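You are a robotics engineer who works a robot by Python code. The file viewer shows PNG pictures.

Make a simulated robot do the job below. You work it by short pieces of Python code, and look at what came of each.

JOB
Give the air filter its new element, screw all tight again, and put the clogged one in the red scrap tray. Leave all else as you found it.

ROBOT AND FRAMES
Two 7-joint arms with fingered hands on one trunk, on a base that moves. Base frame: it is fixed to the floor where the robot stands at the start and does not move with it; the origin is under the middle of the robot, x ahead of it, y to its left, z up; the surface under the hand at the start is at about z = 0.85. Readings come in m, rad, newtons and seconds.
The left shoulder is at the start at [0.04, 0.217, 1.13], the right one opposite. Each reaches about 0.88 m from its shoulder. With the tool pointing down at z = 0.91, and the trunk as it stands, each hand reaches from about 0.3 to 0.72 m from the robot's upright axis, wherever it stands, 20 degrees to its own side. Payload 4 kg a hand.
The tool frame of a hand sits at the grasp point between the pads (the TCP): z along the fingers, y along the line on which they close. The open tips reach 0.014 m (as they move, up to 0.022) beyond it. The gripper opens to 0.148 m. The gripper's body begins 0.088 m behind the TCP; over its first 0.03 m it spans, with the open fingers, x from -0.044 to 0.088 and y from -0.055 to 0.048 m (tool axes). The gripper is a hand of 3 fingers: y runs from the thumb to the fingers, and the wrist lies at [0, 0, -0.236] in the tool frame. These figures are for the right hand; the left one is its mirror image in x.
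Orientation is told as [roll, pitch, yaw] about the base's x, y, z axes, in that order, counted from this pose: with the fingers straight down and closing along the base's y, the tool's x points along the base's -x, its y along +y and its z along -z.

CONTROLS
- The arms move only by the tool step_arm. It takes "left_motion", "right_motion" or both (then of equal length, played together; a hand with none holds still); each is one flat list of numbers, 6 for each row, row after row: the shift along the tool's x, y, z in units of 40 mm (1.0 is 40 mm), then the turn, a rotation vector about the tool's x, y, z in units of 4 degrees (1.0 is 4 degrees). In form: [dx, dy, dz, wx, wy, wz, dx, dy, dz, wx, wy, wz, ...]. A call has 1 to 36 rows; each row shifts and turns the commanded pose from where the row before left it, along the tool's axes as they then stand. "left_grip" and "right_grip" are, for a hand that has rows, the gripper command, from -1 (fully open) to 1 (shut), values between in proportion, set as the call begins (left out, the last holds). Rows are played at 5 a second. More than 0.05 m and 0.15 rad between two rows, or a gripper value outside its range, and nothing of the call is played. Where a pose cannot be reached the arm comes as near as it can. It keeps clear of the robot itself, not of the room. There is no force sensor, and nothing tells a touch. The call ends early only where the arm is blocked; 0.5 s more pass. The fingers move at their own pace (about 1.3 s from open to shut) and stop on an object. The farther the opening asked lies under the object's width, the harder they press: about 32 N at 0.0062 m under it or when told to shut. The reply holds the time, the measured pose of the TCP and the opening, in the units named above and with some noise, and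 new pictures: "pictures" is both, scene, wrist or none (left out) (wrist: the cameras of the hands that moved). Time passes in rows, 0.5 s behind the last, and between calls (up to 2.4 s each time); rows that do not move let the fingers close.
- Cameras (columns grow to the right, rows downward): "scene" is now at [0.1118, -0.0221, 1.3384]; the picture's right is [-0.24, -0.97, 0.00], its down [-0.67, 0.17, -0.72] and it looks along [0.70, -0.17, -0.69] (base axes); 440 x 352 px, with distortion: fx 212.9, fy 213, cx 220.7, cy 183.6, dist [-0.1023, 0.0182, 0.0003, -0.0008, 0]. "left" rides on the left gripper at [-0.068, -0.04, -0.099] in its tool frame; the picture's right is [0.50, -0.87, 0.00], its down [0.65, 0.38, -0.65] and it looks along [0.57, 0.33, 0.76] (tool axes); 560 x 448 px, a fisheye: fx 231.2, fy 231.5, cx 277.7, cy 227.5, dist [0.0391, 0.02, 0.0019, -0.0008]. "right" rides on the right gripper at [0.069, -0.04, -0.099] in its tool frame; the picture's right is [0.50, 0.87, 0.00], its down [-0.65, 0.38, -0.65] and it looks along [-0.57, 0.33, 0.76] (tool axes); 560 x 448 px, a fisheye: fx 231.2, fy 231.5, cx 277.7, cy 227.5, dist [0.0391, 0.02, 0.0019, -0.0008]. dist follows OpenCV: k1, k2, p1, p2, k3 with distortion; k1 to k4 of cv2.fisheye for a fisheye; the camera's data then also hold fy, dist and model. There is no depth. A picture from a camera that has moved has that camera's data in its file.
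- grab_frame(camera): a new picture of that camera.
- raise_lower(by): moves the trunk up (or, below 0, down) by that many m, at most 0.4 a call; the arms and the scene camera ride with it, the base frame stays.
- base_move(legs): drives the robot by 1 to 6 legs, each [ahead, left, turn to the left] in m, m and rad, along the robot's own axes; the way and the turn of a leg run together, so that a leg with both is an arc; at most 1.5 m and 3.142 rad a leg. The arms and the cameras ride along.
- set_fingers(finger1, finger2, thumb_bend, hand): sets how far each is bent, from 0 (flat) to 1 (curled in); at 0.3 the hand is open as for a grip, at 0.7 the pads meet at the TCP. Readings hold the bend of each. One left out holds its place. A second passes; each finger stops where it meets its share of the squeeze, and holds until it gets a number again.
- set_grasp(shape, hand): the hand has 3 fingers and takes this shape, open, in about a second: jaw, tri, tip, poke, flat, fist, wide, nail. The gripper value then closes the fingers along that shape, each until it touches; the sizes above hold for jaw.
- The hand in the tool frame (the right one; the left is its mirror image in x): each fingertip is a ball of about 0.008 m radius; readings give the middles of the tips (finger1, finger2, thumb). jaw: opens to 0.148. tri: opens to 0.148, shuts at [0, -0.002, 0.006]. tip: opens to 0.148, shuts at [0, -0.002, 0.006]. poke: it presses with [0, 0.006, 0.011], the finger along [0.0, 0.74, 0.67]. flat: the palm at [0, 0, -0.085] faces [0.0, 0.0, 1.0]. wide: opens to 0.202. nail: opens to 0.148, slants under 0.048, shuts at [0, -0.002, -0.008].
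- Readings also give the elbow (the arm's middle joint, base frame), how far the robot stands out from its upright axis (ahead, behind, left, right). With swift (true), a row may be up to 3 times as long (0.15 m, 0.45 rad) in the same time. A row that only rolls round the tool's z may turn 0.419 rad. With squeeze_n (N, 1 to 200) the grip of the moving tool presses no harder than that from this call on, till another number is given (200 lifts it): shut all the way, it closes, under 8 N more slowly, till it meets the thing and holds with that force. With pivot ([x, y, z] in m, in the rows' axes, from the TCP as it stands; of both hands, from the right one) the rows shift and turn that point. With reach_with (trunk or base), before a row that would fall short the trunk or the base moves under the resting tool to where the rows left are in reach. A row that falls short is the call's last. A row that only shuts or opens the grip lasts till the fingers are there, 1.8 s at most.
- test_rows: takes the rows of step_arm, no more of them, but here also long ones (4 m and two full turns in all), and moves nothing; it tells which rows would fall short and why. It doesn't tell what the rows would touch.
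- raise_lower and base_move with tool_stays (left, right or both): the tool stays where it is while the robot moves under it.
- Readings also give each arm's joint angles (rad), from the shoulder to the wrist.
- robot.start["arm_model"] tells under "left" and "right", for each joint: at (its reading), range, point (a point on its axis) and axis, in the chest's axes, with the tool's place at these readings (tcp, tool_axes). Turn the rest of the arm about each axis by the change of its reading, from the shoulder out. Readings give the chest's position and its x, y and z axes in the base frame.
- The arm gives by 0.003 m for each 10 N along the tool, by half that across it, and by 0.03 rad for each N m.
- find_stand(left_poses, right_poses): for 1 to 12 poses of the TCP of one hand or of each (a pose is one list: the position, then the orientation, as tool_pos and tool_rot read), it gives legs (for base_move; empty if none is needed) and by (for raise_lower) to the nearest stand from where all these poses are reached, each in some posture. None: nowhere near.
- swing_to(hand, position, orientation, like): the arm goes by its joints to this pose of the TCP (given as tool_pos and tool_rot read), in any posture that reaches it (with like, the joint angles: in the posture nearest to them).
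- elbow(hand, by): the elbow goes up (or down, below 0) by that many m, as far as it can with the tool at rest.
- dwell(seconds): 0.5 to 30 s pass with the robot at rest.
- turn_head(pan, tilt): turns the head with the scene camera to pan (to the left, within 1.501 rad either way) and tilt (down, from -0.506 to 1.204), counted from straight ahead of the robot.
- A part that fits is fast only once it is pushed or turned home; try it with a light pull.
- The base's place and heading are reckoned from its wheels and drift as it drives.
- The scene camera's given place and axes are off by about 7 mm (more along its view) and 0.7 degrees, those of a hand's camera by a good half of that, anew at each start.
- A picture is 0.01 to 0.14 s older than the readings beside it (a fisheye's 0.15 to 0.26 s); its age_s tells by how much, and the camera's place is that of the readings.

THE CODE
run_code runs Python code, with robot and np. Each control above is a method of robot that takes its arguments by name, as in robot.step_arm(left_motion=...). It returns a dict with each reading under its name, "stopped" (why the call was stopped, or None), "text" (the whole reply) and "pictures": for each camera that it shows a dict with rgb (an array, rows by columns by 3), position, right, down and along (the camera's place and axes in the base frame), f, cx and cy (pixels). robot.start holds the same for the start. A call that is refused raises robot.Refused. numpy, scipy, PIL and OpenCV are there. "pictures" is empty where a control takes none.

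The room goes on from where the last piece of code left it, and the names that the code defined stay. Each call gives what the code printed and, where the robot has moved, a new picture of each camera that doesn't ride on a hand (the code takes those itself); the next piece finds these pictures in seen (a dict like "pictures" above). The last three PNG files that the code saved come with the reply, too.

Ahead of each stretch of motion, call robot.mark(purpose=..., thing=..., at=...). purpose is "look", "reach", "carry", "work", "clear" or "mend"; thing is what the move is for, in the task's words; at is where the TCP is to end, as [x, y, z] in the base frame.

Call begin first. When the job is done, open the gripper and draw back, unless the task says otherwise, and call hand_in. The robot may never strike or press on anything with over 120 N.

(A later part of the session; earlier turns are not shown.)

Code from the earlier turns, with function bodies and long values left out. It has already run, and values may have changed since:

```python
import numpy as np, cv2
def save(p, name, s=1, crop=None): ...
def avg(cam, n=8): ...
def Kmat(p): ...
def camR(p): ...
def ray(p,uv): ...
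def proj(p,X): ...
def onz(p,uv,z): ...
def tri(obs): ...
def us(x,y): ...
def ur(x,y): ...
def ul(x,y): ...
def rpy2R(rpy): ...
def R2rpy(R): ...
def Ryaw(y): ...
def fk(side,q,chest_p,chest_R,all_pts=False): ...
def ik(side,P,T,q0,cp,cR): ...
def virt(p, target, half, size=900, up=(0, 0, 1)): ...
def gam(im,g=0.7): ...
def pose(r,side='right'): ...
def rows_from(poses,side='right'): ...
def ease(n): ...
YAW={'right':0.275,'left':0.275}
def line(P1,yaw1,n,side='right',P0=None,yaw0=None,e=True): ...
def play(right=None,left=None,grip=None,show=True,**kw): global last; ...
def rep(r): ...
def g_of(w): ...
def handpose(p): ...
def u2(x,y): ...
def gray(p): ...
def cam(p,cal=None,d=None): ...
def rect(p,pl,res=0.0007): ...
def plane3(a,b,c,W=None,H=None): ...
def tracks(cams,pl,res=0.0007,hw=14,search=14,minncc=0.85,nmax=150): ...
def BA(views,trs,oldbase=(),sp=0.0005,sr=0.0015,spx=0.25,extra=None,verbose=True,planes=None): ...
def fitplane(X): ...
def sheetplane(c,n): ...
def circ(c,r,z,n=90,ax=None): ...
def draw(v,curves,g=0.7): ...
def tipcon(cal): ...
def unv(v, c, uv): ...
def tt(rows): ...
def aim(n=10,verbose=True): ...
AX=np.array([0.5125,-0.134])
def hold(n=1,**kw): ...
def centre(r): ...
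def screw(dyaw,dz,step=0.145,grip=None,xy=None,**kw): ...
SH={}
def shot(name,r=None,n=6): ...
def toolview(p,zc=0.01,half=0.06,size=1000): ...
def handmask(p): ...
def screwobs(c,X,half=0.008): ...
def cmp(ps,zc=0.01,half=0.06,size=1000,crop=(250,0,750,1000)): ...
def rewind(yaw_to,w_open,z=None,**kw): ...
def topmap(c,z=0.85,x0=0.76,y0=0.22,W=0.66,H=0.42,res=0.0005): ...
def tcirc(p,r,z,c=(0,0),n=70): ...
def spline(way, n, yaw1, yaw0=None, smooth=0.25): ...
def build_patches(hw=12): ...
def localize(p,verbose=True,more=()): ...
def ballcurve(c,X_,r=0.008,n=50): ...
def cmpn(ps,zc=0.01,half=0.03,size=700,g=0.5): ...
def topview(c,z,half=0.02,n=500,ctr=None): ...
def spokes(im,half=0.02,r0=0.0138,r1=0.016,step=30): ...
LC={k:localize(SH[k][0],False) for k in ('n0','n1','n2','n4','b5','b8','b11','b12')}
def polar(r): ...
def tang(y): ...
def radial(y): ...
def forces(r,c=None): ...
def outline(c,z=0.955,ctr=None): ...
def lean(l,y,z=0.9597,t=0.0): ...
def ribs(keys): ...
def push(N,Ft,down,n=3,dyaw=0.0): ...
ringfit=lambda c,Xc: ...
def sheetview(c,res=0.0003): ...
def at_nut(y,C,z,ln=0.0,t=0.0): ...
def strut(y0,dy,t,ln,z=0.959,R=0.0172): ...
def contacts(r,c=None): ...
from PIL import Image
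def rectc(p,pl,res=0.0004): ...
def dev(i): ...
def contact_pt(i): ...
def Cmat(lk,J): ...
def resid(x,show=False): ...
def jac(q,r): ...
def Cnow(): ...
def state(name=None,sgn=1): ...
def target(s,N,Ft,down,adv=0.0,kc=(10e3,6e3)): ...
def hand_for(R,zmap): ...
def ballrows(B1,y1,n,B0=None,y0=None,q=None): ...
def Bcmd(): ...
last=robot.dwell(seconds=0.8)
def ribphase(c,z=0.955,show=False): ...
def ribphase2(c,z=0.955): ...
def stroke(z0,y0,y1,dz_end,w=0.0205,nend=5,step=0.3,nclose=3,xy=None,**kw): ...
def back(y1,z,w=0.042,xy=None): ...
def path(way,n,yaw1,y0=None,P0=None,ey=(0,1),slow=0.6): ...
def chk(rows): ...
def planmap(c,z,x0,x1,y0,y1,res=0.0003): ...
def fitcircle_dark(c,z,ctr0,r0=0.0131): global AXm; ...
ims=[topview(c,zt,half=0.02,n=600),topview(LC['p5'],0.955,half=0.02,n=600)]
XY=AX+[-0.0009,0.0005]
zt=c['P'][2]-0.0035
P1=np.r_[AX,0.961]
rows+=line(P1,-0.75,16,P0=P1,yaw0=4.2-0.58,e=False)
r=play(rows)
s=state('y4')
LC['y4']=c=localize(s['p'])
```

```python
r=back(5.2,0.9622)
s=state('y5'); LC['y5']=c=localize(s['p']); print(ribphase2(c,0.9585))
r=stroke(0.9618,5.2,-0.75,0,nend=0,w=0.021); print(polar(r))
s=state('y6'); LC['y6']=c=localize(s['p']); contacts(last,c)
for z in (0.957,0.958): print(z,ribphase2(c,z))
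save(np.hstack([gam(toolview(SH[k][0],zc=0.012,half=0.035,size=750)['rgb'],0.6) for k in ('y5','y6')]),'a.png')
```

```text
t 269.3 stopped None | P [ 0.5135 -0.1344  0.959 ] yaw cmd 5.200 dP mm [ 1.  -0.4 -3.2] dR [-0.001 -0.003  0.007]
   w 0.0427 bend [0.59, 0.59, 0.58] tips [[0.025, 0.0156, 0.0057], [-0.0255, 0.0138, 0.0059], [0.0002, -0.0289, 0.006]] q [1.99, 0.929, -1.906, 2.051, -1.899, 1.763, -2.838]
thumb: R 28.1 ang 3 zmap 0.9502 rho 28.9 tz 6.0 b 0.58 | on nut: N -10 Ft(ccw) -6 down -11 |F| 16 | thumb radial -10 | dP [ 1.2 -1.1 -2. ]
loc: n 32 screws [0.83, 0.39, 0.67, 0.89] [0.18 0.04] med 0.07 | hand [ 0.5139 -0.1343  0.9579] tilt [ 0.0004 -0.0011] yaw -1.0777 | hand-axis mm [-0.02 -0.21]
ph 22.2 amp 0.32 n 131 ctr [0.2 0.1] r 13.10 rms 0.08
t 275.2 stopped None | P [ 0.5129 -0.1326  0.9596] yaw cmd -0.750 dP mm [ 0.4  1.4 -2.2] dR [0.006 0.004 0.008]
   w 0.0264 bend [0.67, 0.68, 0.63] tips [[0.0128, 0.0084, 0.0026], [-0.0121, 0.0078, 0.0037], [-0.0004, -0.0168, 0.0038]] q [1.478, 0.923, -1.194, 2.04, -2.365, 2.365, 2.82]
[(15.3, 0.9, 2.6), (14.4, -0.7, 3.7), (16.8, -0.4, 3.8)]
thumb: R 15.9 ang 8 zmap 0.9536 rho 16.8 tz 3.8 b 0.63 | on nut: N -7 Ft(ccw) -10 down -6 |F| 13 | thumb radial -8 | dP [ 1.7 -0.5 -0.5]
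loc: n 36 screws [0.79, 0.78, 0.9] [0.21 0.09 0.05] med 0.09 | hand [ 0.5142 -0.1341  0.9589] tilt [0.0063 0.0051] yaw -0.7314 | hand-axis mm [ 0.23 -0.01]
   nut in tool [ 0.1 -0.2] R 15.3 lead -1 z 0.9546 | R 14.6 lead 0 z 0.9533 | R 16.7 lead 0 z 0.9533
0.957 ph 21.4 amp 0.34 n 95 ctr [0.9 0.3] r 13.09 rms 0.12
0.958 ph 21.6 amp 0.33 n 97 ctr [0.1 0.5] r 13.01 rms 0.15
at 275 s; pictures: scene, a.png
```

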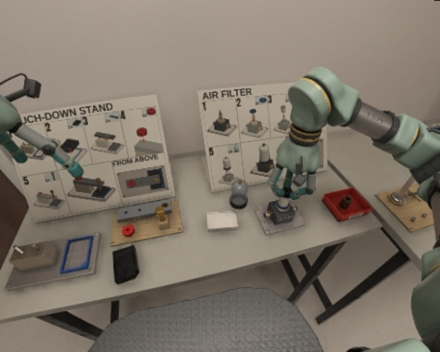

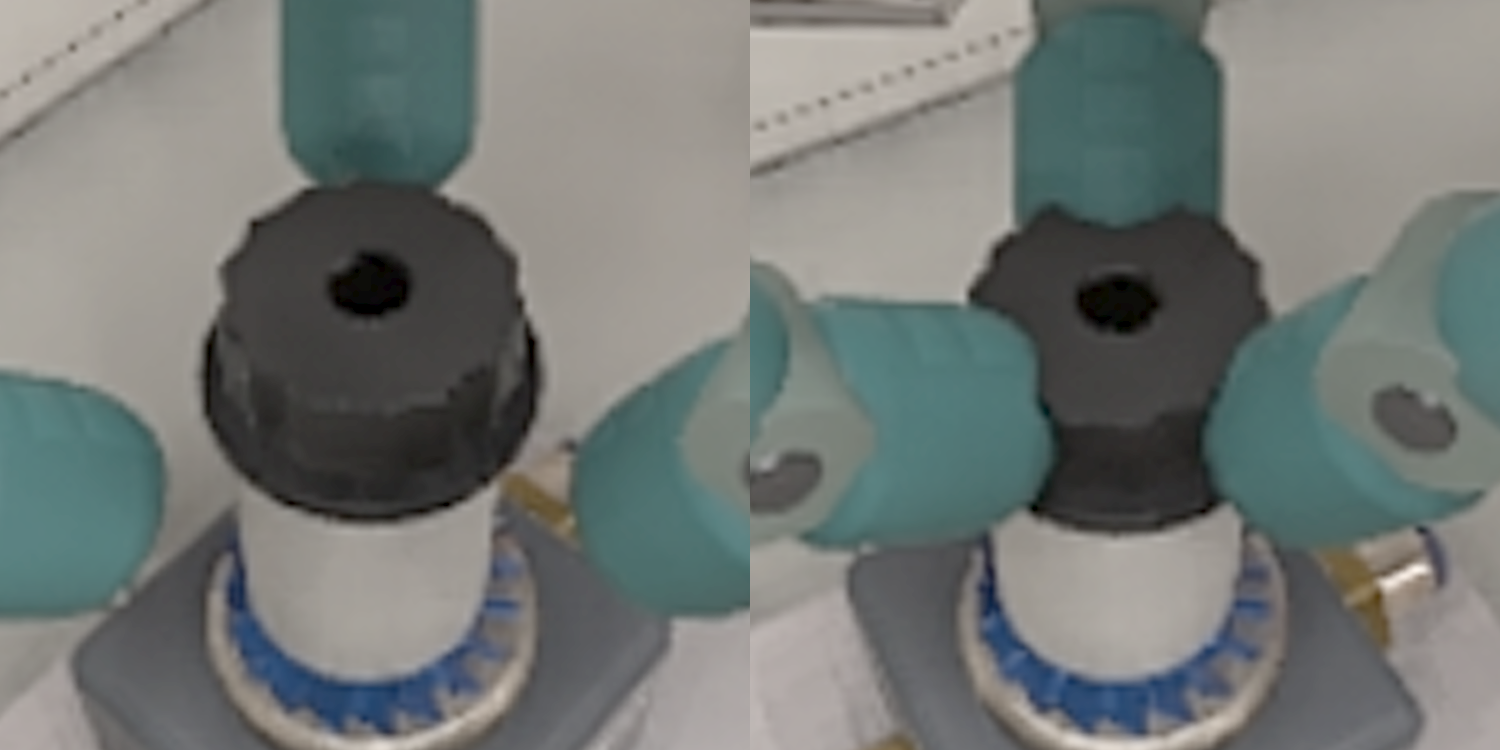

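```python
r=back(5.2,0.9612)
s=state('y7'); LC['y7']=c=localize(s['p']); print(ribphase2(c,0.9574))
r=stroke(0.9608,5.2,-0.75,0,nend=0,w=0.021); print(polar(r))
s=state('y8'); LC['y8']=c=localize(s['p']); contacts(last,c)
for z in (0.956,0.957): print(z,ribphase2(c,z))
r=back(5.2,0.9602)
s=state('y9'); LC['y9']=c=localize(s['p'])
for z in (0.956,0.957): print(z,ribphase2(c,z))
for k,z in (('t2',0.9551),('t6',0.95605),('u1',0.957),('u3',0.9579),('u7',0.95885),('s0',0.955),('s5',0.955)): print('ref',k,z,ribphase2(LC[k],z))
save(np.hstack([gam(toolview(SH[k][0],zc=0.012,half=0.035,size=750)['rgb'],0.6) for k in ('y7','y9')]),'a.png')
```

```text
t 280.1 stopped None | P [ 0.5139 -0.1344  0.9575] yaw cmd 5.200 dP mm [ 1.4 -0.4 -3.7] dR [-0.    -0.001  0.002]
   w 0.0408 bend [0.58, 0.58, 0.59] tips [[0.0248, 0.0152, 0.0062], [-0.0248, 0.0147, 0.0062], [-0.0004, -0.0289, 0.0055]] q [2.005, 0.927, -1.915, 2.042, -1.885, 1.761, -2.841]
thumb: R 27.1 ang 5 zmap 0.9507 rho 28.9 tz 5.5 b 0.59 | on nut: N -12 Ft(ccw) -8 down -9 |F| 17 | thumb radial -13 | dP [ 2.3 -0.9 -1.1]
loc: n 33 screws [0.79, 0.45, 0.71, 0.91] [0.21 0.29] med 0.08 | hand [ 0.5151 -0.1345  0.9566] tilt [0.0012 0.0023] yaw -1.0973 | hand-axis mm [ 1.17 -0.49]
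ph 19.9 amp 0.34 n 136 ctr [ 0.6 -0.3] r 13.16 rms 0.08
t 285.8 stopped None | P [ 0.5148 -0.1344  0.9611] yaw cmd -0.750 dP mm [ 2.3 -0.4  0.3] dR [-0.003  0.003  0.004]
   w 0.0259 bend [0.67, 0.68, 0.63] tips [[0.0116, 0.0088, 0.0031], [-0.0128, 0.0079, 0.0029], [0.0005, -0.0175, 0.0042]] q [1.489, 0.92, -1.211, 2.037, -2.365, 2.363, 2.827]
[(14.4, 1.8, 3.1), (15.0, -0.4, 2.9), (17.5, 0.5, 4.2)]
thumb: R 14.7 ang 5 zmap 0.9526 rho 17.5 tz 4.2 b 0.63 | on nut: N -17 Ft(ccw) -13 down -10 |F| 24 | thumb radial -18 | dP [ 3.   0.8 -0.2]
loc: n 37 screws [0.74, 0.73, 0.89] [0.17 0.04 0.2 ] med 0.07 | hand [ 0.5151 -0.1341  0.958 ] tilt [-0.0039  0.0048] yaw -0.7302 | hand-axis mm [1.15 0.01]
   nut in tool [ 0.8 -0.7] R 14.4 lead -4 z 0.9531 | R 16.2 lead 1 z 0.9533 | R 16.8 lead 3 z 0.9521
0.956 ph 13.3 amp 0.31 n 81 ctr [0.8 0.3] r 13.08 rms 0.10
0.957 ph 13.6 amp 0.30 n 81 ctr [-0.1  0.5] r 13.03 rms 0.12
t 290.7 stopped None | P [ 0.5137 -0.1353  0.958 ] yaw cmd 5.200 dP mm [ 1.2 -1.3 -2.2] dR [-0.001 -0.003  0.   ]
   w 0.0415 bend [0.59, 0.58, 0.59] tips [[0.0248, 0.0136, 0.006], [-0.026, 0.0154, 0.0052], [0.0004, -0.0279, 0.0054]] q [2.005, 0.927, -1.92, 2.047, -1.887, 1.756, -2.834]
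thumb: R 26.7 ang 2 zmap 0.9491 rho 27.9 tz 5.4 b 0.59 | on nut: N -11 Ft(ccw) -5 down -11 |F| 16 | thumb radial -11 | dP [ 1.4 -0.9 -1.8]
loc: n 33 screws [0.81, 0.46, 0.72, 0.91] [0.2  0.2  0.16] med 0.07 | hand [ 0.5147 -0.1344  0.9556] tilt [ 0.002  -0.0016] yaw -1.0961 | hand-axis mm [ 0.78 -0.34]
0.956 ph 12.2 amp 0.33 n 135 ctr [ 0.7 -0.3] r 13.14 rms 0.06
0.957 ph 12.3 amp 0.32 n 135 ctr [-0.1  0.2] r 13.06 rms 0.07
ref t2 0.9551 ph 5.3 amp 0.28 n 86 ctr [ 1.  -0.2] r 13.04 rms 0.19
ref t6 0.95605 ph 8.6 amp 0.34 n 103 ctr [ 0.7 -0.3] r 13.11 rms 0.12
ref u1 0.957 ph 11.3 amp 0.38 n 101 ctr [ 0.5 -0.1] r 13.05 rms 0.15
ref u3 0.9579 ph 12.8 amp 0.30 n 93 ctr [ 0.4 -0.1] r 13.07 rms 0.15
ref u7 0.95885 ph 9.9 amp 0.33 n 101 ctr [0.4 0. ] r 13.11 rms 0.08
ref s0 0.955 ph 20.2 amp 0.31 n 138 ctr [ 0.3 -0.3] r 13.13 rms 0.08
ref s5 0.955 ph 20.1 amp 0.37 n 145 ctr [-0.  -0.6] r 13.11 rms 0.08
at 291 s; pictures: scene, a.png
```

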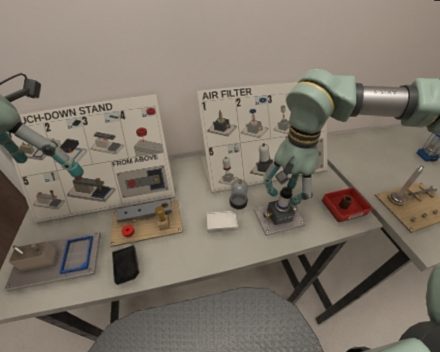

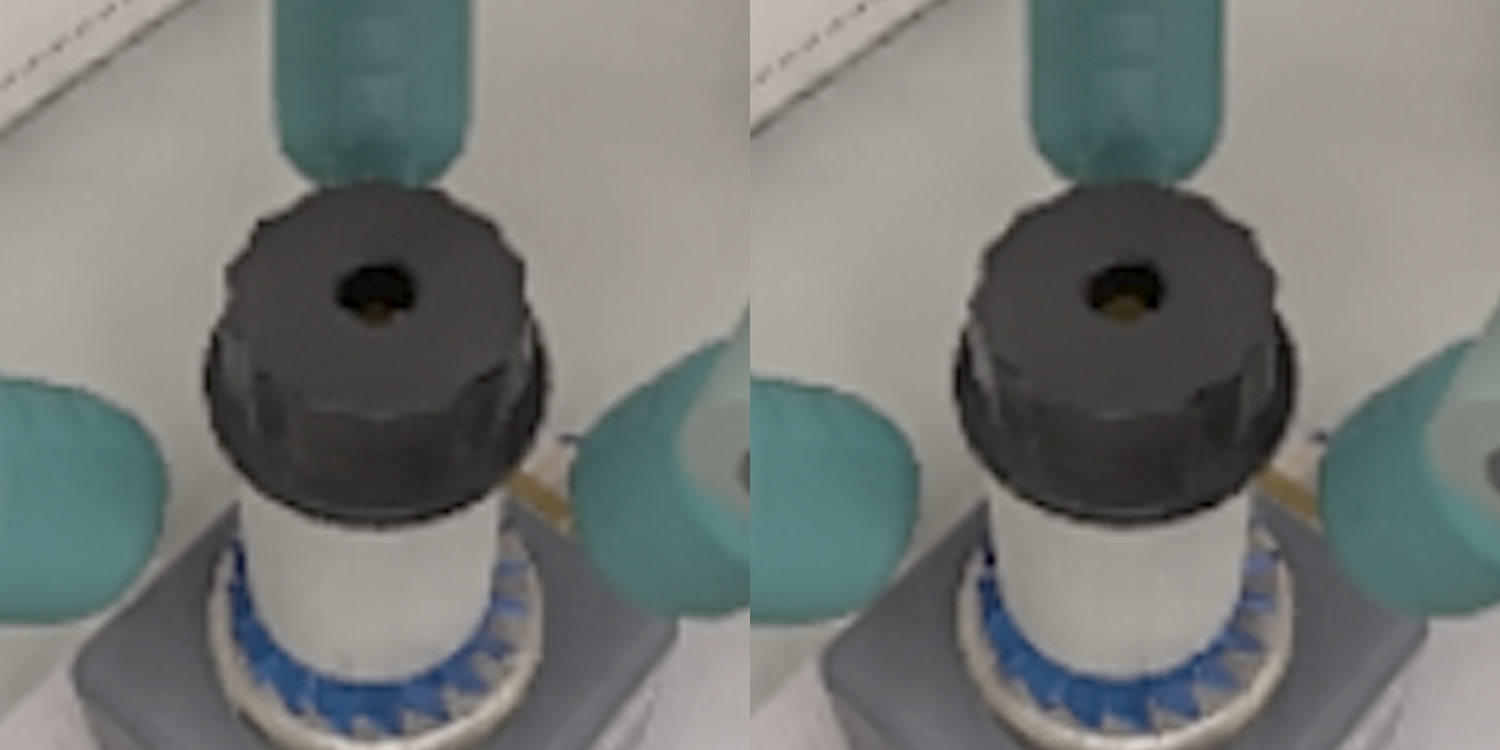

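```python
r=stroke(0.9598,5.2,-0.75,0,nend=0,w=0.021); print(polar(r))
s=state('z0'); LC['z0']=c=localize(s['p']); contacts(last,c)
for z in (0.955,0.956): print(z,ribphase2(c,z))
for k in ('n1','n2','t3','t4'): print('ref',k,ribphase2(LC[k],0.955))
save(np.hstack([gam(toolview(SH[k][0],zc=0.012,half=0.035,size=750)['rgb'],0.6) for k in ('n2','z0')]),'a.png')
```

```text
t 296.6 stopped None | P [ 0.5138 -0.135   0.9591] yaw cmd -0.750 dP mm [ 1.3 -1.  -0.7] dR [0.004 0.01  0.008]
   w 0.0232 bend [0.67, 0.68, 0.64] tips [[0.0143, 0.007, 0.0045], [-0.0116, 0.0069, 0.0046], [-0.0007, -0.0155, 0.0045]] q [1.477, 0.922, -1.199, 2.033, -2.363, 2.361, 2.819]
[(15.9, -1.1, 4.5), (13.5, -0.2, 4.6), (15.5, -0.7, 4.5)]
thumb: R 15.4 ang 9 zmap 0.9532 rho 15.5 tz 4.5 b 0.64 | on nut: N 3 Ft(ccw) -4 down 5 |F| 8 | thumb radial 3 | dP [ 1.2 -1.1  1.7]
loc: n 37 screws [0.77, 0.75, 0.91] [0.2  0.1  0.05] med 0.08 | hand [ 0.5149 -0.1345  0.9579] tilt [0.0051 0.0122] yaw -0.7439 | hand-axis mm [ 0.93 -0.47]
   nut in tool [ 0.9 -0.3] R 15.2 lead -2 z 0.9518 | R 14.4 lead -1 z 0.9514 | R 15.3 lead 4 z 0.9517
0.955 ph 5.0 amp 0.30 n 85 ctr [1.2 0.3] r 13.09 rms 0.11
0.956 ph 4.7 amp 0.31 n 86 ctr [0.3 0.4] r 13.04 rms 0.12
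ref n1 ph 17.2 amp 0.33 n 148 ctr [0.4 0.3] r 13.13 rms 0.08
ref n2 ph 17.6 amp 0.32 n 111 ctr [0.6 0.3] r 13.11 rms 0.07
ref t3 ph 4.6 amp 0.39 n 144 ctr [0.8 0.4] r 13.12 rms 0.08
ref t4 ph 20.8 amp 0.30 n 101 ctr [1.2 0.6] r 13.10 rms 0.23
at 297 s; pictures: scene, a.png
```

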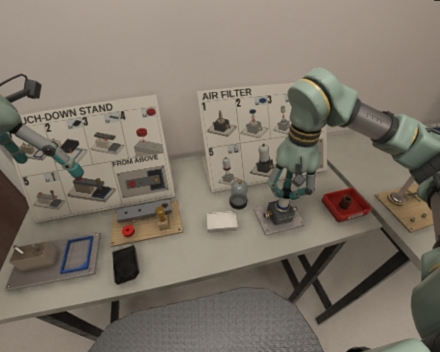

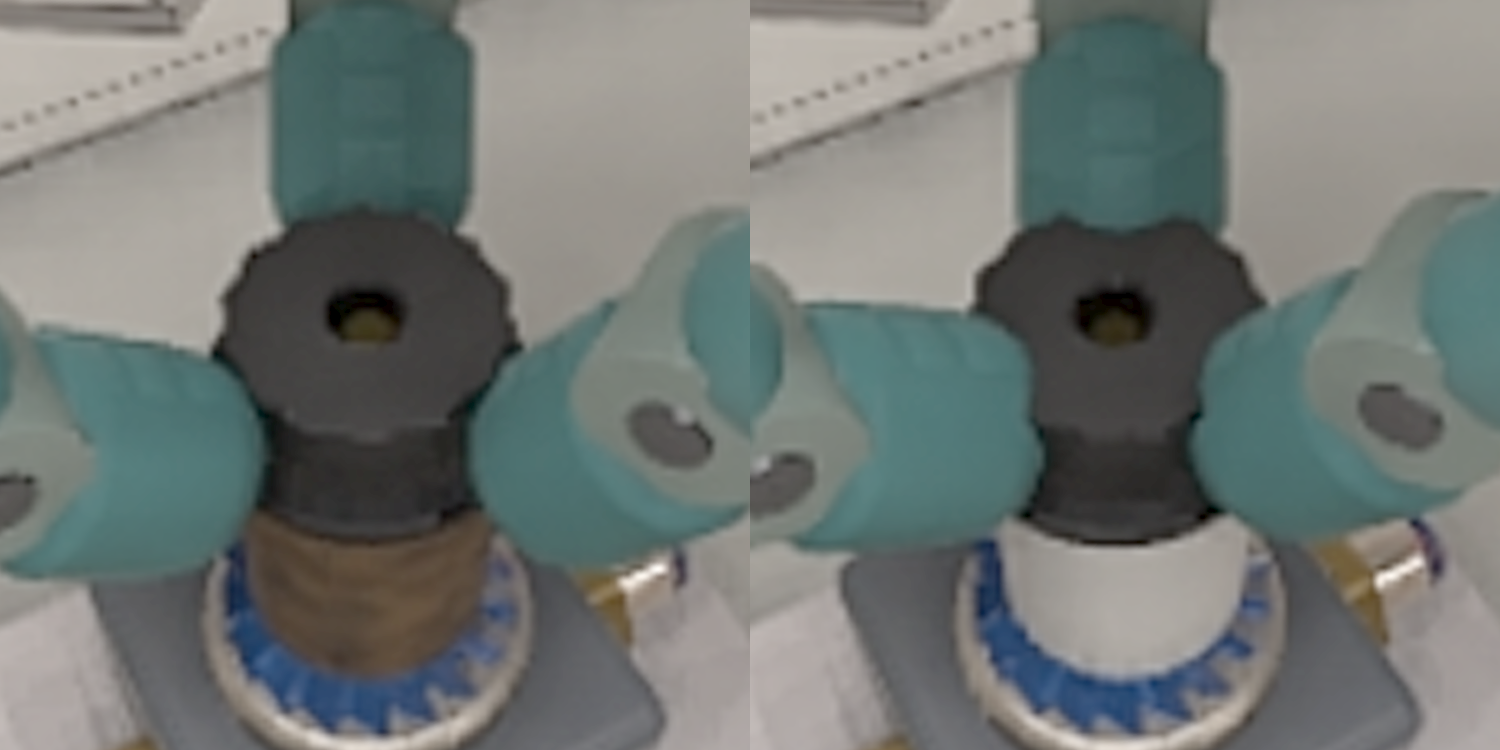

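```python
r=back(4.9,0.9595)
s=state('z1'); LC['z1']=c=localize(s['p']); print(ribphase2(c,0.9553))
r=stroke(0.959,4.9,4.1,0,nend=0,w=0.0205,step=0.27); print(polar(r))
s=state('z2'); LC['z2']=c=localize(s['p']); contacts(last,c); print(ribphase2(c,0.9552))
def lagmm(r): pl=polar(r); return -(pl[0][1]+pl[1][1])/2
k=3
while lagmm(r)<1.6 and YAW['right']>1.5:
    r=screw(-0.4,0,step=0.2); print(polar(r))
    nm='z%d'%k; k+=1
    s=state(nm); LC[nm]=c=localize(s['p']); contacts(last,c); print(nm,'yaw',YAW['right'],ribphase2(c,0.9551))
save(gam(toolview(s['p'],zc=0.012,half=0.035,size=750)['rgb'],0.6),'a.png')
```

```text
t 301.6 stopped None | P [ 0.5139 -0.1342  0.9553] yaw cmd 4.900 dP mm [ 1.4 -0.2 -4.2] dR [-0.002 -0.     0.   ]
   w 0.042 bend [0.58, 0.59, 0.59] tips [[0.0253, 0.0148, 0.0061], [-0.025, 0.015, 0.0057], [0.0004, -0.0295, 0.006]] q [1.983, 0.927, -1.895, 2.042, -1.902, 1.773, -2.541]
thumb: R 25.7 ang -0 zmap 0.9462 rho 29.5 tz 6.0 b 0.59 | on nut: N -30 Ft(ccw) 7 down -27 |F| 41 | thumb radial -30 | dP [ 3.5  0.3 -3.3]
loc: n 46 screws [0.86, 0.39, 0.89] [0.34 0.19] med 0.08 | hand [ 0.5156 -0.1341  0.955 ] tilt [0.0002 0.0001] yaw -1.3871 | hand-axis mm [ 1.67 -0.01]
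ph 4.5 amp 0.35 n 137 ctr [ 0.3 -0.4] r 13.13 rms 0.08
t 303.9 stopped None | P [ 0.515  -0.1334  0.9582] yaw cmd 4.100 dP mm [ 2.5  0.6 -0.8] dR [-0.001 -0.001  0.007]
   w 0.0295 bend [0.65, 0.64, 0.62] tips [[0.0159, 0.0093, 0.0041], [-0.0156, 0.0121, 0.0053], [0.0005, -0.0218, 0.0052]] q [1.943, 0.935, -1.836, 2.039, -1.934, 1.82, -1.765]
[(18.4, 0.1, 4.1), (19.6, -2.7, 5.3), (21.8, 0.5, 5.2)]
thumb: R 19.1 ang -5 zmap 0.9511 rho 21.8 tz 5.2 b 0.62 | on nut: N -11 Ft(ccw) 3 down 0 |F| 12 | thumb radial -11 | dP [ 2.6 -0.8  1.2]
loc: n 33 screws [0.88, 0.53, 0.89] [0.08 1.02] med 0.1 | hand [ 0.5156 -0.1337  0.9573] tilt [0.0003 0.0035] yaw -2.1652 | hand-axis mm [1.64 0.39]
   nut in tool [-1.2 -1.1] R 20.1 lead -1 z 0.9513 | R 19.5 lead 5 z 0.9502 | R 20.7 lead -3 z 0.9504
ph 24.2 amp 0.30 n 110 ctr [-0.2 -0.6] r 13.16 rms 0.10
t 304.9 stopped None | P [ 0.514  -0.1351  0.9581] yaw cmd 3.700 dP mm [ 1.5 -1.1 -0.9] dR [-0.001 -0.003  0.005]
   w 0.0308 bend [0.65, 0.65, 0.61] tips [[0.0154, 0.0091, 0.0036], [-0.0158, 0.0101, 0.0045], [-0.0003, -0.0212, 0.0047]] q [1.913, 0.942, -1.794, 2.042, -1.96, 1.854, -1.374]
[(17.9, 0.2, 3.6), (18.7, -0.8, 4.5), (21.2, -0.3, 4.7)]
thumb: R 18.8 ang -5 zmap 0.9518 rho 21.2 tz 4.7 b 0.61 | on nut: N -11 Ft(ccw) 7 down 1 |F| 13 | thumb radial -11 | dP [ 2.7 -1.1  1.4]
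loc: n 23 screws [0.91, 0.72, 0.49, 0.87] [0.22 1.32] med 0.09 | hand [ 0.5155 -0.1343  0.9578] tilt [-0.0005  0.0011] yaw -2.5662 | hand-axis mm [ 1.54 -0.24]
   nut in tool [-1.1 -1. ] R 19.4 lead -1 z 0.9524 | R 18.4 lead 5 z 0.9516 | R 20.2 lead -3 z 0.9513
z3 yaw 3.6999999999999997 ph 9.1 amp 0.36 n 110 ctr [-0.3 -0.3] r 13.18 rms 0.10
t 306.0 stopped None | P [ 0.5141 -0.1351  0.9583] yaw cmd 3.300 dP mm [ 1.6 -1.1 -0.7] dR [-0.005  0.001  0.012]
   w 0.0303 bend [0.65, 0.64, 0.61] tips [[0.0154, 0.0091, 0.0036], [-0.0168, 0.011, 0.005], [-0.0006, -0.0215, 0.0036]] q [1.881, 0.942, -1.752, 2.039, -1.986, 1.892, -0.993]
[(17.9, 0.2, 3.6), (20.0, -1.1, 5.0), (21.5, -0.6, 3.6)]
thumb: R 19.8 ang -2 zmap 0.9516 rho 21.5 tz 3.6 b 0.61 | on nut: N -7 Ft(ccw) 6 down -0 |F| 10 | thumb radial -8 | dP [ 1.5 -1.5  0.2]
loc: n 5 screws [0.9, 0.83, 0.83] [0.15 0.57 1.45] med 0.12 | hand [ 0.5156 -0.1345  0.9577] tilt [-0.0036  0.0011] yaw -2.9656 | hand-axis mm [ 1.66 -0.41]
   nut in tool [-1.6 -0.7] R 19.6 lead 1 z 0.9523 | R 19.2 lead 4 z 0.9510 | R 20.8 lead -4 z 0.9522
z4 yaw 3.3 ph 21.4 amp 0.36 n 109 ctr [-0.4 -0.1] r 13.13 rms 0.10
t 307.0 stopped None | P [ 0.5131 -0.135   0.9583] yaw cmd 2.900 dP mm [ 0.6 -1.  -0.7] dR [0.001 0.007 0.009]
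   w 0.0293 bend [0.65, 0.65, 0.62] tips [[0.0153, 0.0098, 0.0045], [-0.0153, 0.012, 0.0044], [0.0, -0.02, 0.0047]] q [1.845, 0.949, -1.702, 2.039, -2.009, 1.925, -0.609]
[(18.2, 0.8, 4.5), (19.3, -2.7, 4.4), (20.0, 0.0, 4.7)]
thumb: R 19.5 ang -5 zmap 0.9512 rho 20.0 tz 4.7 b 0.62 | on nut: N -4 Ft(ccw) 6 down 2 |F| 7 | thumb radial -4 | dP [ 1.3 -1.1  0.7]
loc: n 0 screws [0.85, 0.86] [0.28 0.93] med 0.61 | hand [ 0.5141 -0.1352  0.9578] tilt [0.0026 0.0038] yaw 2.9137 | hand-axis mm [ 0.16 -1.11]
   nut in tool [-0.4 -1. ] R 19.1 lead -2 z 0.9514 | R 19.8 lead 3 z 0.9516 | R 19.0 lead -1 z 0.9513
z5 yaw 2.9 ph 13.8 amp 0.29 n 110 ctr [-0.8 -0. ] r 13.15 rms 0.11
t 308.1 stopped None | P [ 0.5119 -0.136   0.9591] yaw cmd 2.500 dP mm [-0.6 -2.   0.1] dR [-0.007  0.008  0.008]
   w 0.0285 bend [0.66, 0.66, 0.62] tips [[0.014, 0.0091, 0.004], [-0.0132, 0.0106, 0.0028], [0.0004, -0.0201, 0.0042]] q [1.834, 0.946, -1.682, 2.039, -2.023, 1.953, -0.213]
[(16.7, 0.9, 4.0), (16.7, -2.6, 2.8), (20.1, 0.4, 4.2)]
thumb: R 19.0 ang -4 zmap 0.9528 rho 20.1 tz 4.2 b 0.62 | on nut: N -14 Ft(ccw) 1 down 13 |F| 19 | thumb radial -14 | dP [-0.2 -1.6  2. ]
loc: n 5 screws [0.87, 0.88, 0.86] [0.32 0.27 0.43] med 0.13 | hand [ 0.5132 -0.1354  0.9579] tilt [-0.0037  0.0032] yaw 2.5172 | hand-axis mm [-0.73 -1.36]
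   nut in tool [-0.2 -1.6] R 17.8 lead -4 z 0.9521 | R 17.8 lead 4 z 0.9533 | R 18.6 lead -1 z 0.9518
z6 yaw 2.5 ph 22.4 amp 0.36 n 106 ctr [-0.3 -0.3] r 13.13 rms 0.08
t 309.2 stopped None | P [ 0.5102 -0.1333  0.9593] yaw cmd 2.100 dP mm [-2.3  0.7  0.3] dR [-0.01   0.005  0.012]
   w 0.0279 bend [0.65, 0.66, 0.62] tips [[0.0169, 0.0073, 0.0049], [-0.0119, 0.0117, 0.0028], [-0.0005, -0.0184, 0.0033]] q [1.798, 0.944, -1.635, 2.04, -2.056, 1.993, 0.171]
[(18.3, -2.1, 4.9), (16.2, -4.2, 2.8), (18.4, -0.5, 3.3)]
thumb: R 19.2 ang 2 zmap 0.9525 rho 18.4 tz 3.3 b 0.62 | on nut: N 1 Ft(ccw) 1 down 2 |F| 2 | thumb radial 1 | dP [0.5 0.2 0.8]
loc: n 14 screws [0.86, 0.88, 0.87, 0.53] [0.47 0.32 0.29] med 0.14 | hand [ 0.5129 -0.1339  0.9581] tilt [-0.0099  0.002 ] yaw 2.1208 | hand-axis mm [-0.98  0.19]
   nut in tool [ 0.6 -0.8] R 18.2 lead -3 z 0.9516 | R 17.7 lead 0 z 0.9535 | R 17.7 lead 2 z 0.9529
z7 yaw 2.1 ph 9.9 amp 0.32 n 108 ctr [-0.1 -0.1] r 13.16 rms 0.09
at 309 s; pictures: scene, a.png
```

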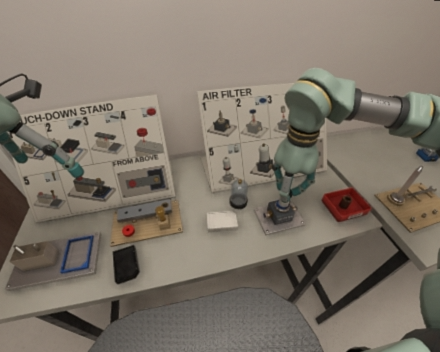

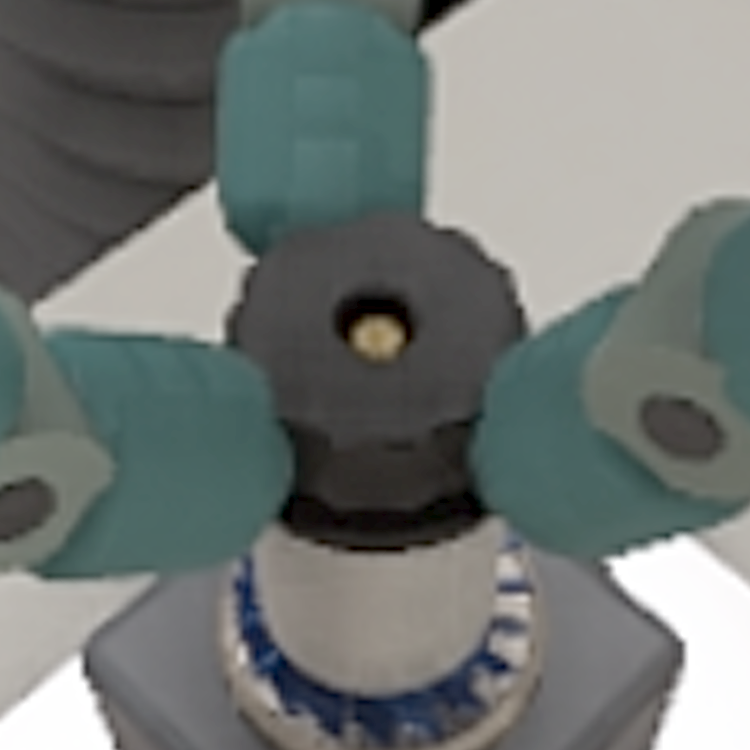

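```python
r=back(3.65,0.960,w=0.04,xy=AX-[0.0005,0])
s=state('z8'); LC['z8']=c=localize(s['p']); contacts(last,c); print(ribphase2(c,0.955))
y=3.65; P0=np.r_[AX-[0.0005,0],0.9595]
rows=[(P0,y)]*3+[lean(0.004,y,0.957),lean(0.008,y,0.954),lean(0.011,y,0.951,-0.001)]
r=play(rows,grip=g_of(0.02)); print(polar(r))
s=state('z9'); LC['z9']=c=localize(s['p']); contacts(last,c); print(ribphase2(c,0.955))
save(gam(toolview(s['p'],zc=0.012,half=0.035,size=750)['rgb'],0.6),'a.png')
```

```text
t 311.1 stopped None | P [ 0.5126 -0.1346  0.9568] yaw cmd 3.650 dP mm [ 0.6 -0.6 -3.2] dR [-0.004  0.003 -0.003]
   w 0.0399 bend [0.59, 0.59, 0.59] tips [[0.0241, 0.015, 0.0067], [-0.024, 0.0142, 0.0063], [-0.0005, -0.0274, 0.005]] q [1.911, 0.939, -1.792, 2.046, -1.962, 1.859, -1.312]
thumb: R 26.1 ang -1 zmap 0.9480 rho 27.4 tz 5.0 b 0.59 | on nut: N -5 Ft(ccw) 18 down -18 |F| 26 | thumb radial -5 | dP [ 1.8 -0.7 -3. ]
loc: n 19 screws [0.9, 0.75, 0.43, 0.87] [0.15 0.65 1.16] med 0.16 | hand [ 0.5137 -0.1341  0.9557] tilt [-0.0026  0.0014] yaw -2.6497 | hand-axis mm [-0.22 -0.01]
   nut in tool [0.2 0.1] R 28.2 lead -0 z 0.9471 | R 28.0 lead -0 z 0.9477 | R 27.5 lead 0 z 0.9488
ph 10.3 amp 0.34 n 132 ctr [-0.6 -0.4] r 13.14 rms 0.08
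t 313.3 stopped None | P [ 0.5137 -0.1349  0.958 ] yaw cmd 3.650 dP mm [-5.   8.2  7. ] dR [0.009 0.    0.008]
   w 0.0259 bend [0.68, 0.68, 0.63] tips [[0.0132, 0.005, 0.0033], [-0.0131, 0.0071, 0.0039], [-0.0001, -0.0164, 0.0043]] q [1.908, 0.956, -1.792, 2.032, -1.957, 1.847, -1.347]
[(13.9, -2.3, 3.3), (14.9, 0.4, 3.9), (16.4, -0.1, 4.3)]
thumb: R 13.7 ang -8 zmap 0.9518 rho 16.4 tz 4.3 b 0.63 | on nut: N 27 Ft(ccw) -29 down 34 |F| 53 | thumb radial 31 | dP [-3.3  7.6  8.9]
loc: n 21 screws [0.91, 0.77, 0.86] [0.05 0.7  1.11] med 0.12 | hand [ 0.5149 -0.1342  0.9575] tilt [0.0046 0.0008] yaw -2.6262 | hand-axis mm [ 0.96 -0.13]
   nut in tool [-0.8 -0.6] R 15.0 lead -1 z 0.9524 | R 14.5 lead 3 z 0.9518 | R 15.8 lead -3 z 0.9515
ph 8.5 amp 0.24 n 95 ctr [-0.6 -0.8] r 13.09 rms 0.22
at 313 s; pictures: scene, a.png
```

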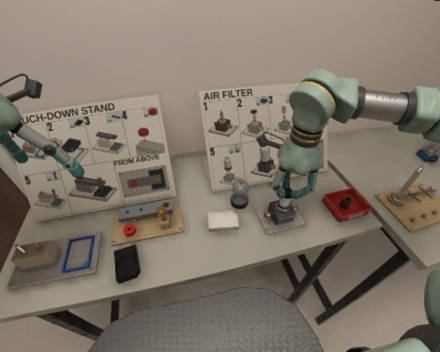

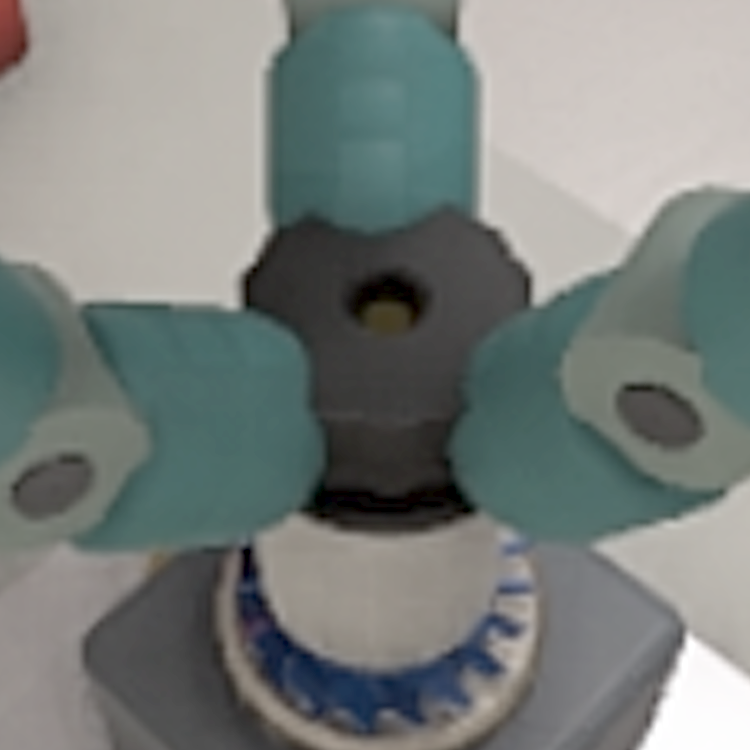

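```python
y=YAW['right']
rows=[lean(0.012,y-0.1,0.950,-0.004),lean(0.0128,y-0.2,0.950,-0.007),lean(0.0128,y-0.3,0.950,-0.0085),lean(0.0128,y-0.4,0.950,-0.009)]
robot.mark(purpose='work',thing='knurled nut of the air filter',at=[float(v) for v in rows[-1][0]])
r=play(rows); print(polar(r))
s=state('A1'); LC['A1']=c=localize(s['p']); contacts(last,c); print(ribphase2(c,0.955))
Image.fromarray(ribs(['z8','z9','A1'])).save('b.png')
save(gam(toolview(s['p'],zc=0.012,half=0.035,size=750)['rgb'],0.6),'a.png')
```

```text
t 314.7 stopped None | P [ 0.5135 -0.1369  0.9578] yaw cmd 3.250 dP mm [-9.3  8.9  7.8] dR [0.024 0.011 0.025]
   w 0.0265 bend [0.69, 0.69, 0.63] tips [[0.0139, 0.0009, 0.0032], [-0.0103, 0.0087, 0.0022], [0.0006, -0.018, 0.0026]] q [1.868, 0.972, -1.745, 2.016, -1.965, 1.869, -0.995]
[(12.5, -6.2, 3.2), (13.3, -2.4, 2.2), (18.0, 0.6, 2.6)]
thumb: R 14.1 ang -10 zmap 0.9526 rho 18.0 tz 2.6 b 0.63 | on nut: N 8 Ft(ccw) -63 down 45 |F| 78 | thumb radial 18 | dP [-8.   7.7  8.7]
loc: n 2 screws [0.89, 0.84, 0.85] [0.09 0.43 1.3 ] med 0.11 | hand [ 0.5152 -0.1365  0.9572] tilt [0.0253 0.0131] yaw -3.004 | hand-axis mm [ 1.3 -2.4]
   nut in tool [-0.9 -2.4] R 15.2 lead -9 z 0.9520 | R 14.6 lead 10 z 0.9530 | R 15.7 lead -4 z 0.9533
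ph 3.1 amp 0.36 n 81 ctr [-0.5 -0.6] r 13.12 rms 0.10
at 315 s; pictures: scene, b.png, a.png
```

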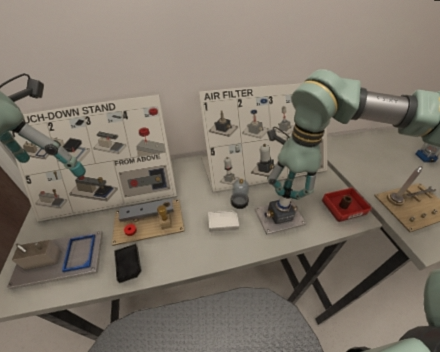

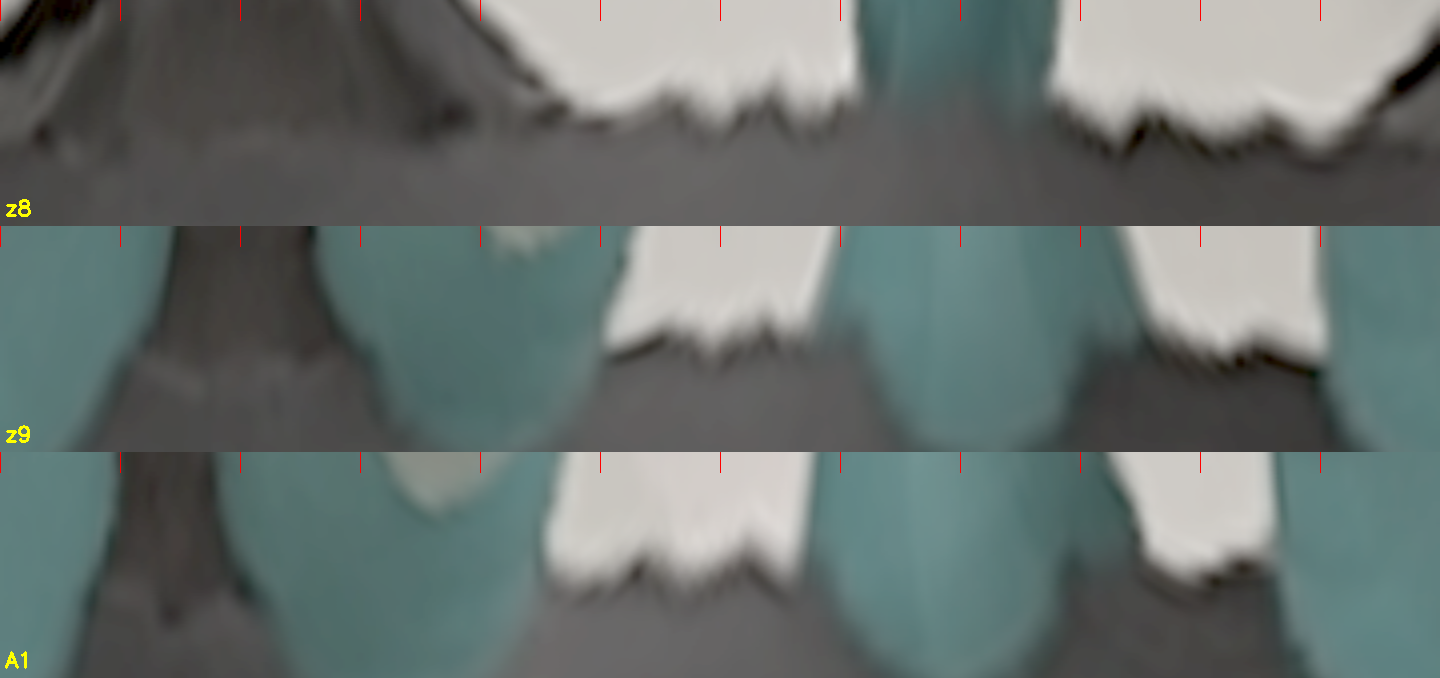

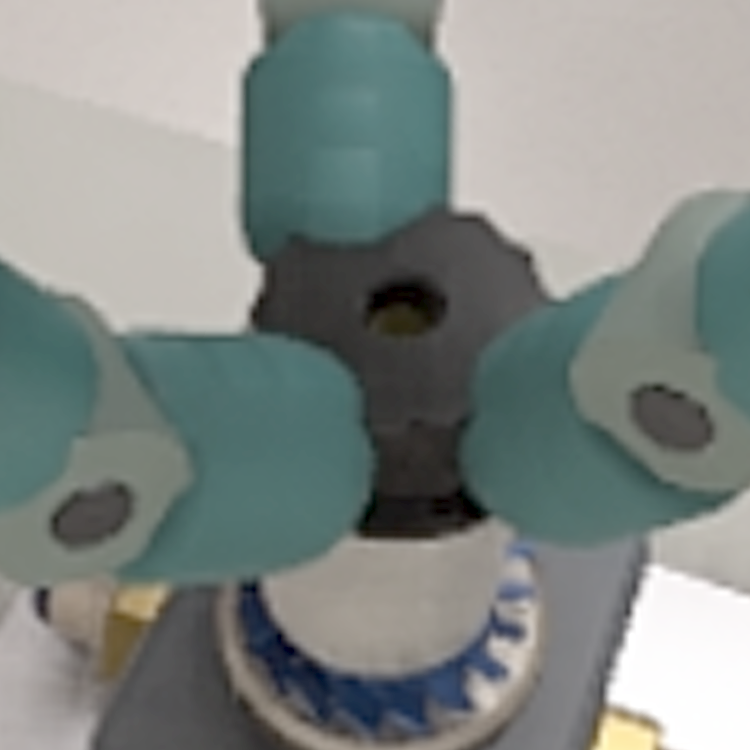

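```python
y=YAW['right']
rows=[lean(0.0155,y,0.950,-0.008),lean(0.016,y-0.09,0.950,-0.0095),lean(0.016,y-0.18,0.950,-0.0105)]
r=play(rows); print(polar(r))
s=state('A2'); LC['A2']=c=localize(s['p']); contacts(last,c); print(ribphase2(c,0.955))
Image.fromarray(ribs(['z8','z9','A1','A2'])).save('b.png')
save(gam(toolview(s['p'],zc=0.012,half=0.035,size=750)['rgb'],0.6),'a.png')
```

```text
t 315.8 stopped None | P [ 0.5142 -0.1372  0.9589] yaw cmd 3.070 dP mm [-7.6 13.5  8.9] dR [0.023 0.012 0.028]
   w 0.0268 bend [0.71, 0.69, 0.62] tips [[0.0122, -0.0003, 0.0024], [-0.0108, 0.0079, 0.0025], [-0.0006, -0.0191, 0.0029]] q [1.854, 0.981, -1.726, 2.014, -1.977, 1.885, -0.833]
[(10.4, -6.4, 2.4), (13.3, -1.4, 2.5), (19.1, -0.6, 2.9)]
thumb: R 15.6 ang -8 zmap 0.9528 rho 19.1 tz 2.9 b 0.62 | on nut: N 22 Ft(ccw) -58 down 34 |F| 71 | thumb radial 31 | dP [-6.5 12.6  9.2]
loc: n 0 screws [0.86, 0.86, 0.84] [0.07 0.9  1.23] med 0.9 | hand [ 0.5157 -0.1376  0.9578] tilt [0.0239 0.0116] yaw 3.0998 | hand-axis mm [ 1.73 -3.56]
   nut in tool [-1.8 -3.4] R 14.3 lead -14 z 0.9535 | R 14.4 lead 15 z 0.9535 | R 15.8 lead -6 z 0.9536
ph 19.6 amp 0.35 n 84 ctr [-1.  -0.4] r 13.17 rms 0.14
at 316 s; pictures: scene, b.png, a.png
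```

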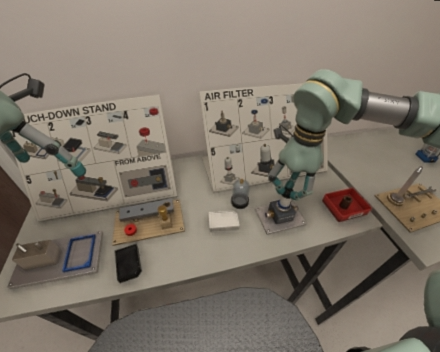

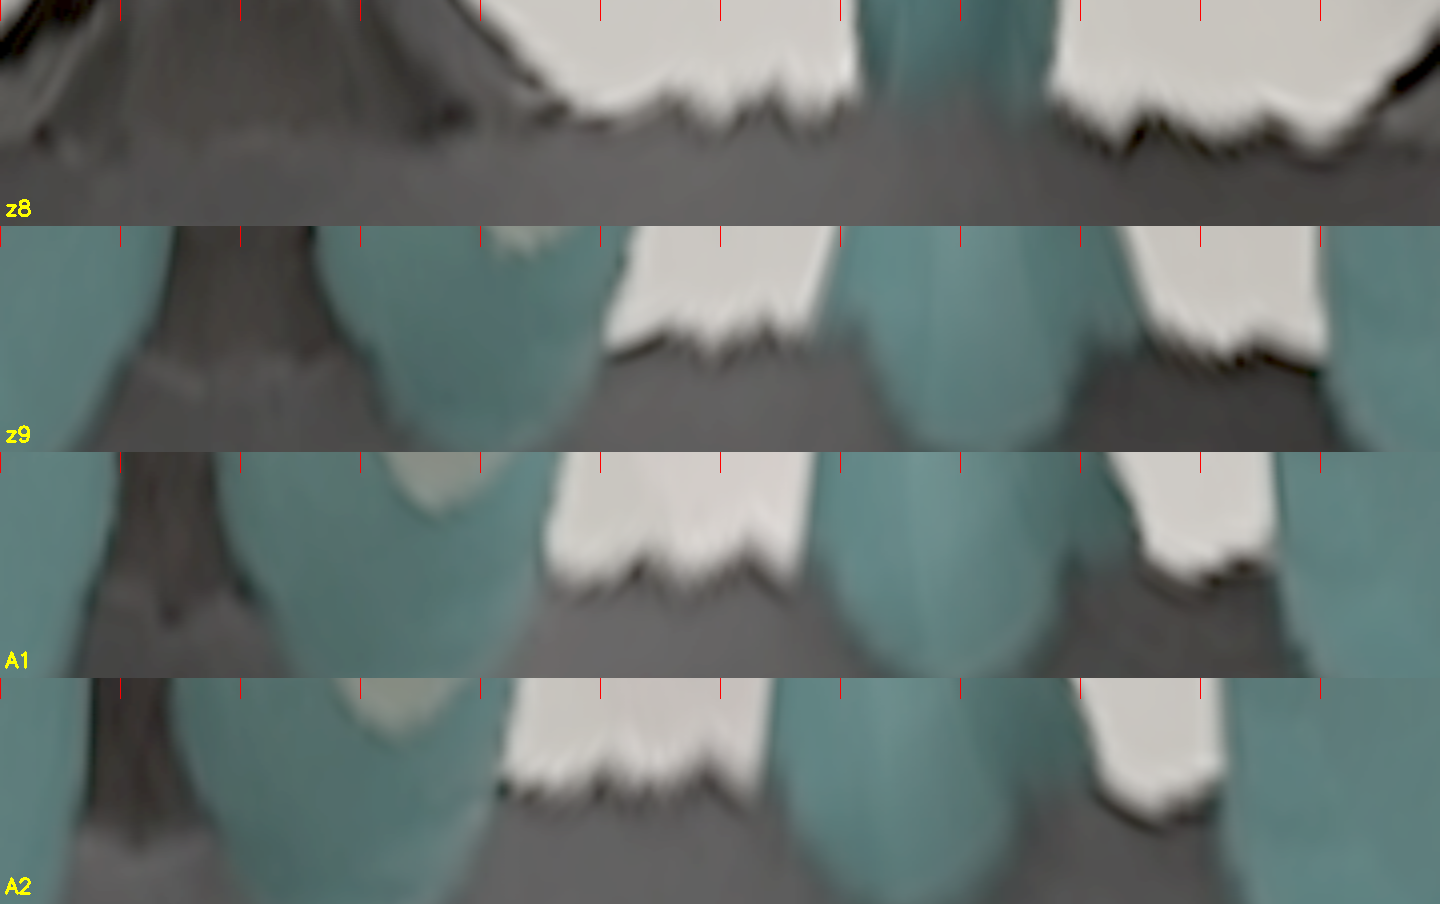

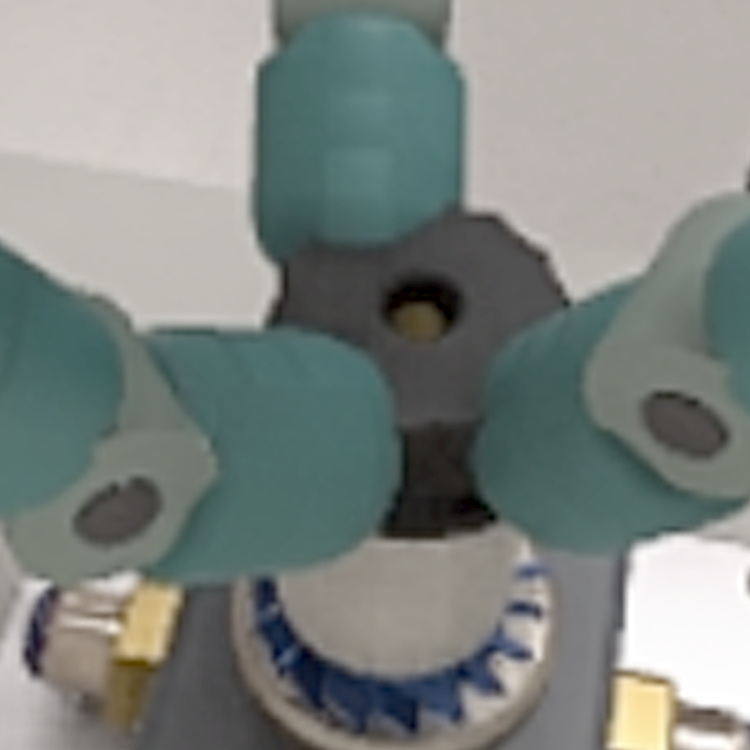

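```python
y=YAW['right']
rows=[lean(0.016,y-0.1,0.949,-0.0105),lean(0.016,y-0.2,0.9485,-0.0105),lean(0.016,y-0.3,0.9485,-0.0105)]
r=play(rows); print(polar(r))
s=state('A3'); LC['A3']=c=localize(s['p']); contacts(last,c); print(ribphase2(c,0.955))
Image.fromarray(ribs(['z9','A1','A2','A3'])).save('b.png')
save(gam(toolview(s['p'],zc=0.012,half=0.035,size=750)['rgb'],0.6),'a.png')
```

```text
t 317.0 stopped None | P [ 0.5128 -0.1379  0.9583] yaw cmd 2.770 dP mm [-3.7 14.8  9.8] dR [ 0.032 -0.006  0.029]
   w 0.0268 bend [0.71, 0.69, 0.62] tips [[0.0128, -0.0014, 0.0013], [-0.0092, 0.0088, 0.0021], [-0.0006, -0.0191, 0.0029]] q [1.826, 1.0, -1.682, 2.042, -2.004, 1.899, -0.527]
[(10.4, -7.6, 1.3), (12.4, -3.0, 2.1), (19.1, -0.6, 2.9)]
thumb: R 15.7 ang -6 zmap 0.9535 rho 19.1 tz 2.9 b 0.62 | on nut: N 20 Ft(ccw) -51 down 32 |F| 63 | thumb radial 25 | dP [-2.8 14.3 11.2]
loc: n 0 screws [0.87, 0.88, 0.38] [0.29 0.59] med 0.44 | hand [ 0.5145 -0.138   0.9575] tilt [ 0.032  -0.0063] yaw 2.8065 | hand-axis mm [ 0.58 -3.94]
   nut in tool [-1.8 -3.4] R 14.7 lead -14 z 0.9543 | R 14.2 lead 15 z 0.9533 | R 15.8 lead -6 z 0.9534
ph 6.8 amp 0.36 n 57 ctr [-0.7 -0.1] r 13.15 rms 0.08
at 317 s; pictures: scene, b.png, a.png
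```

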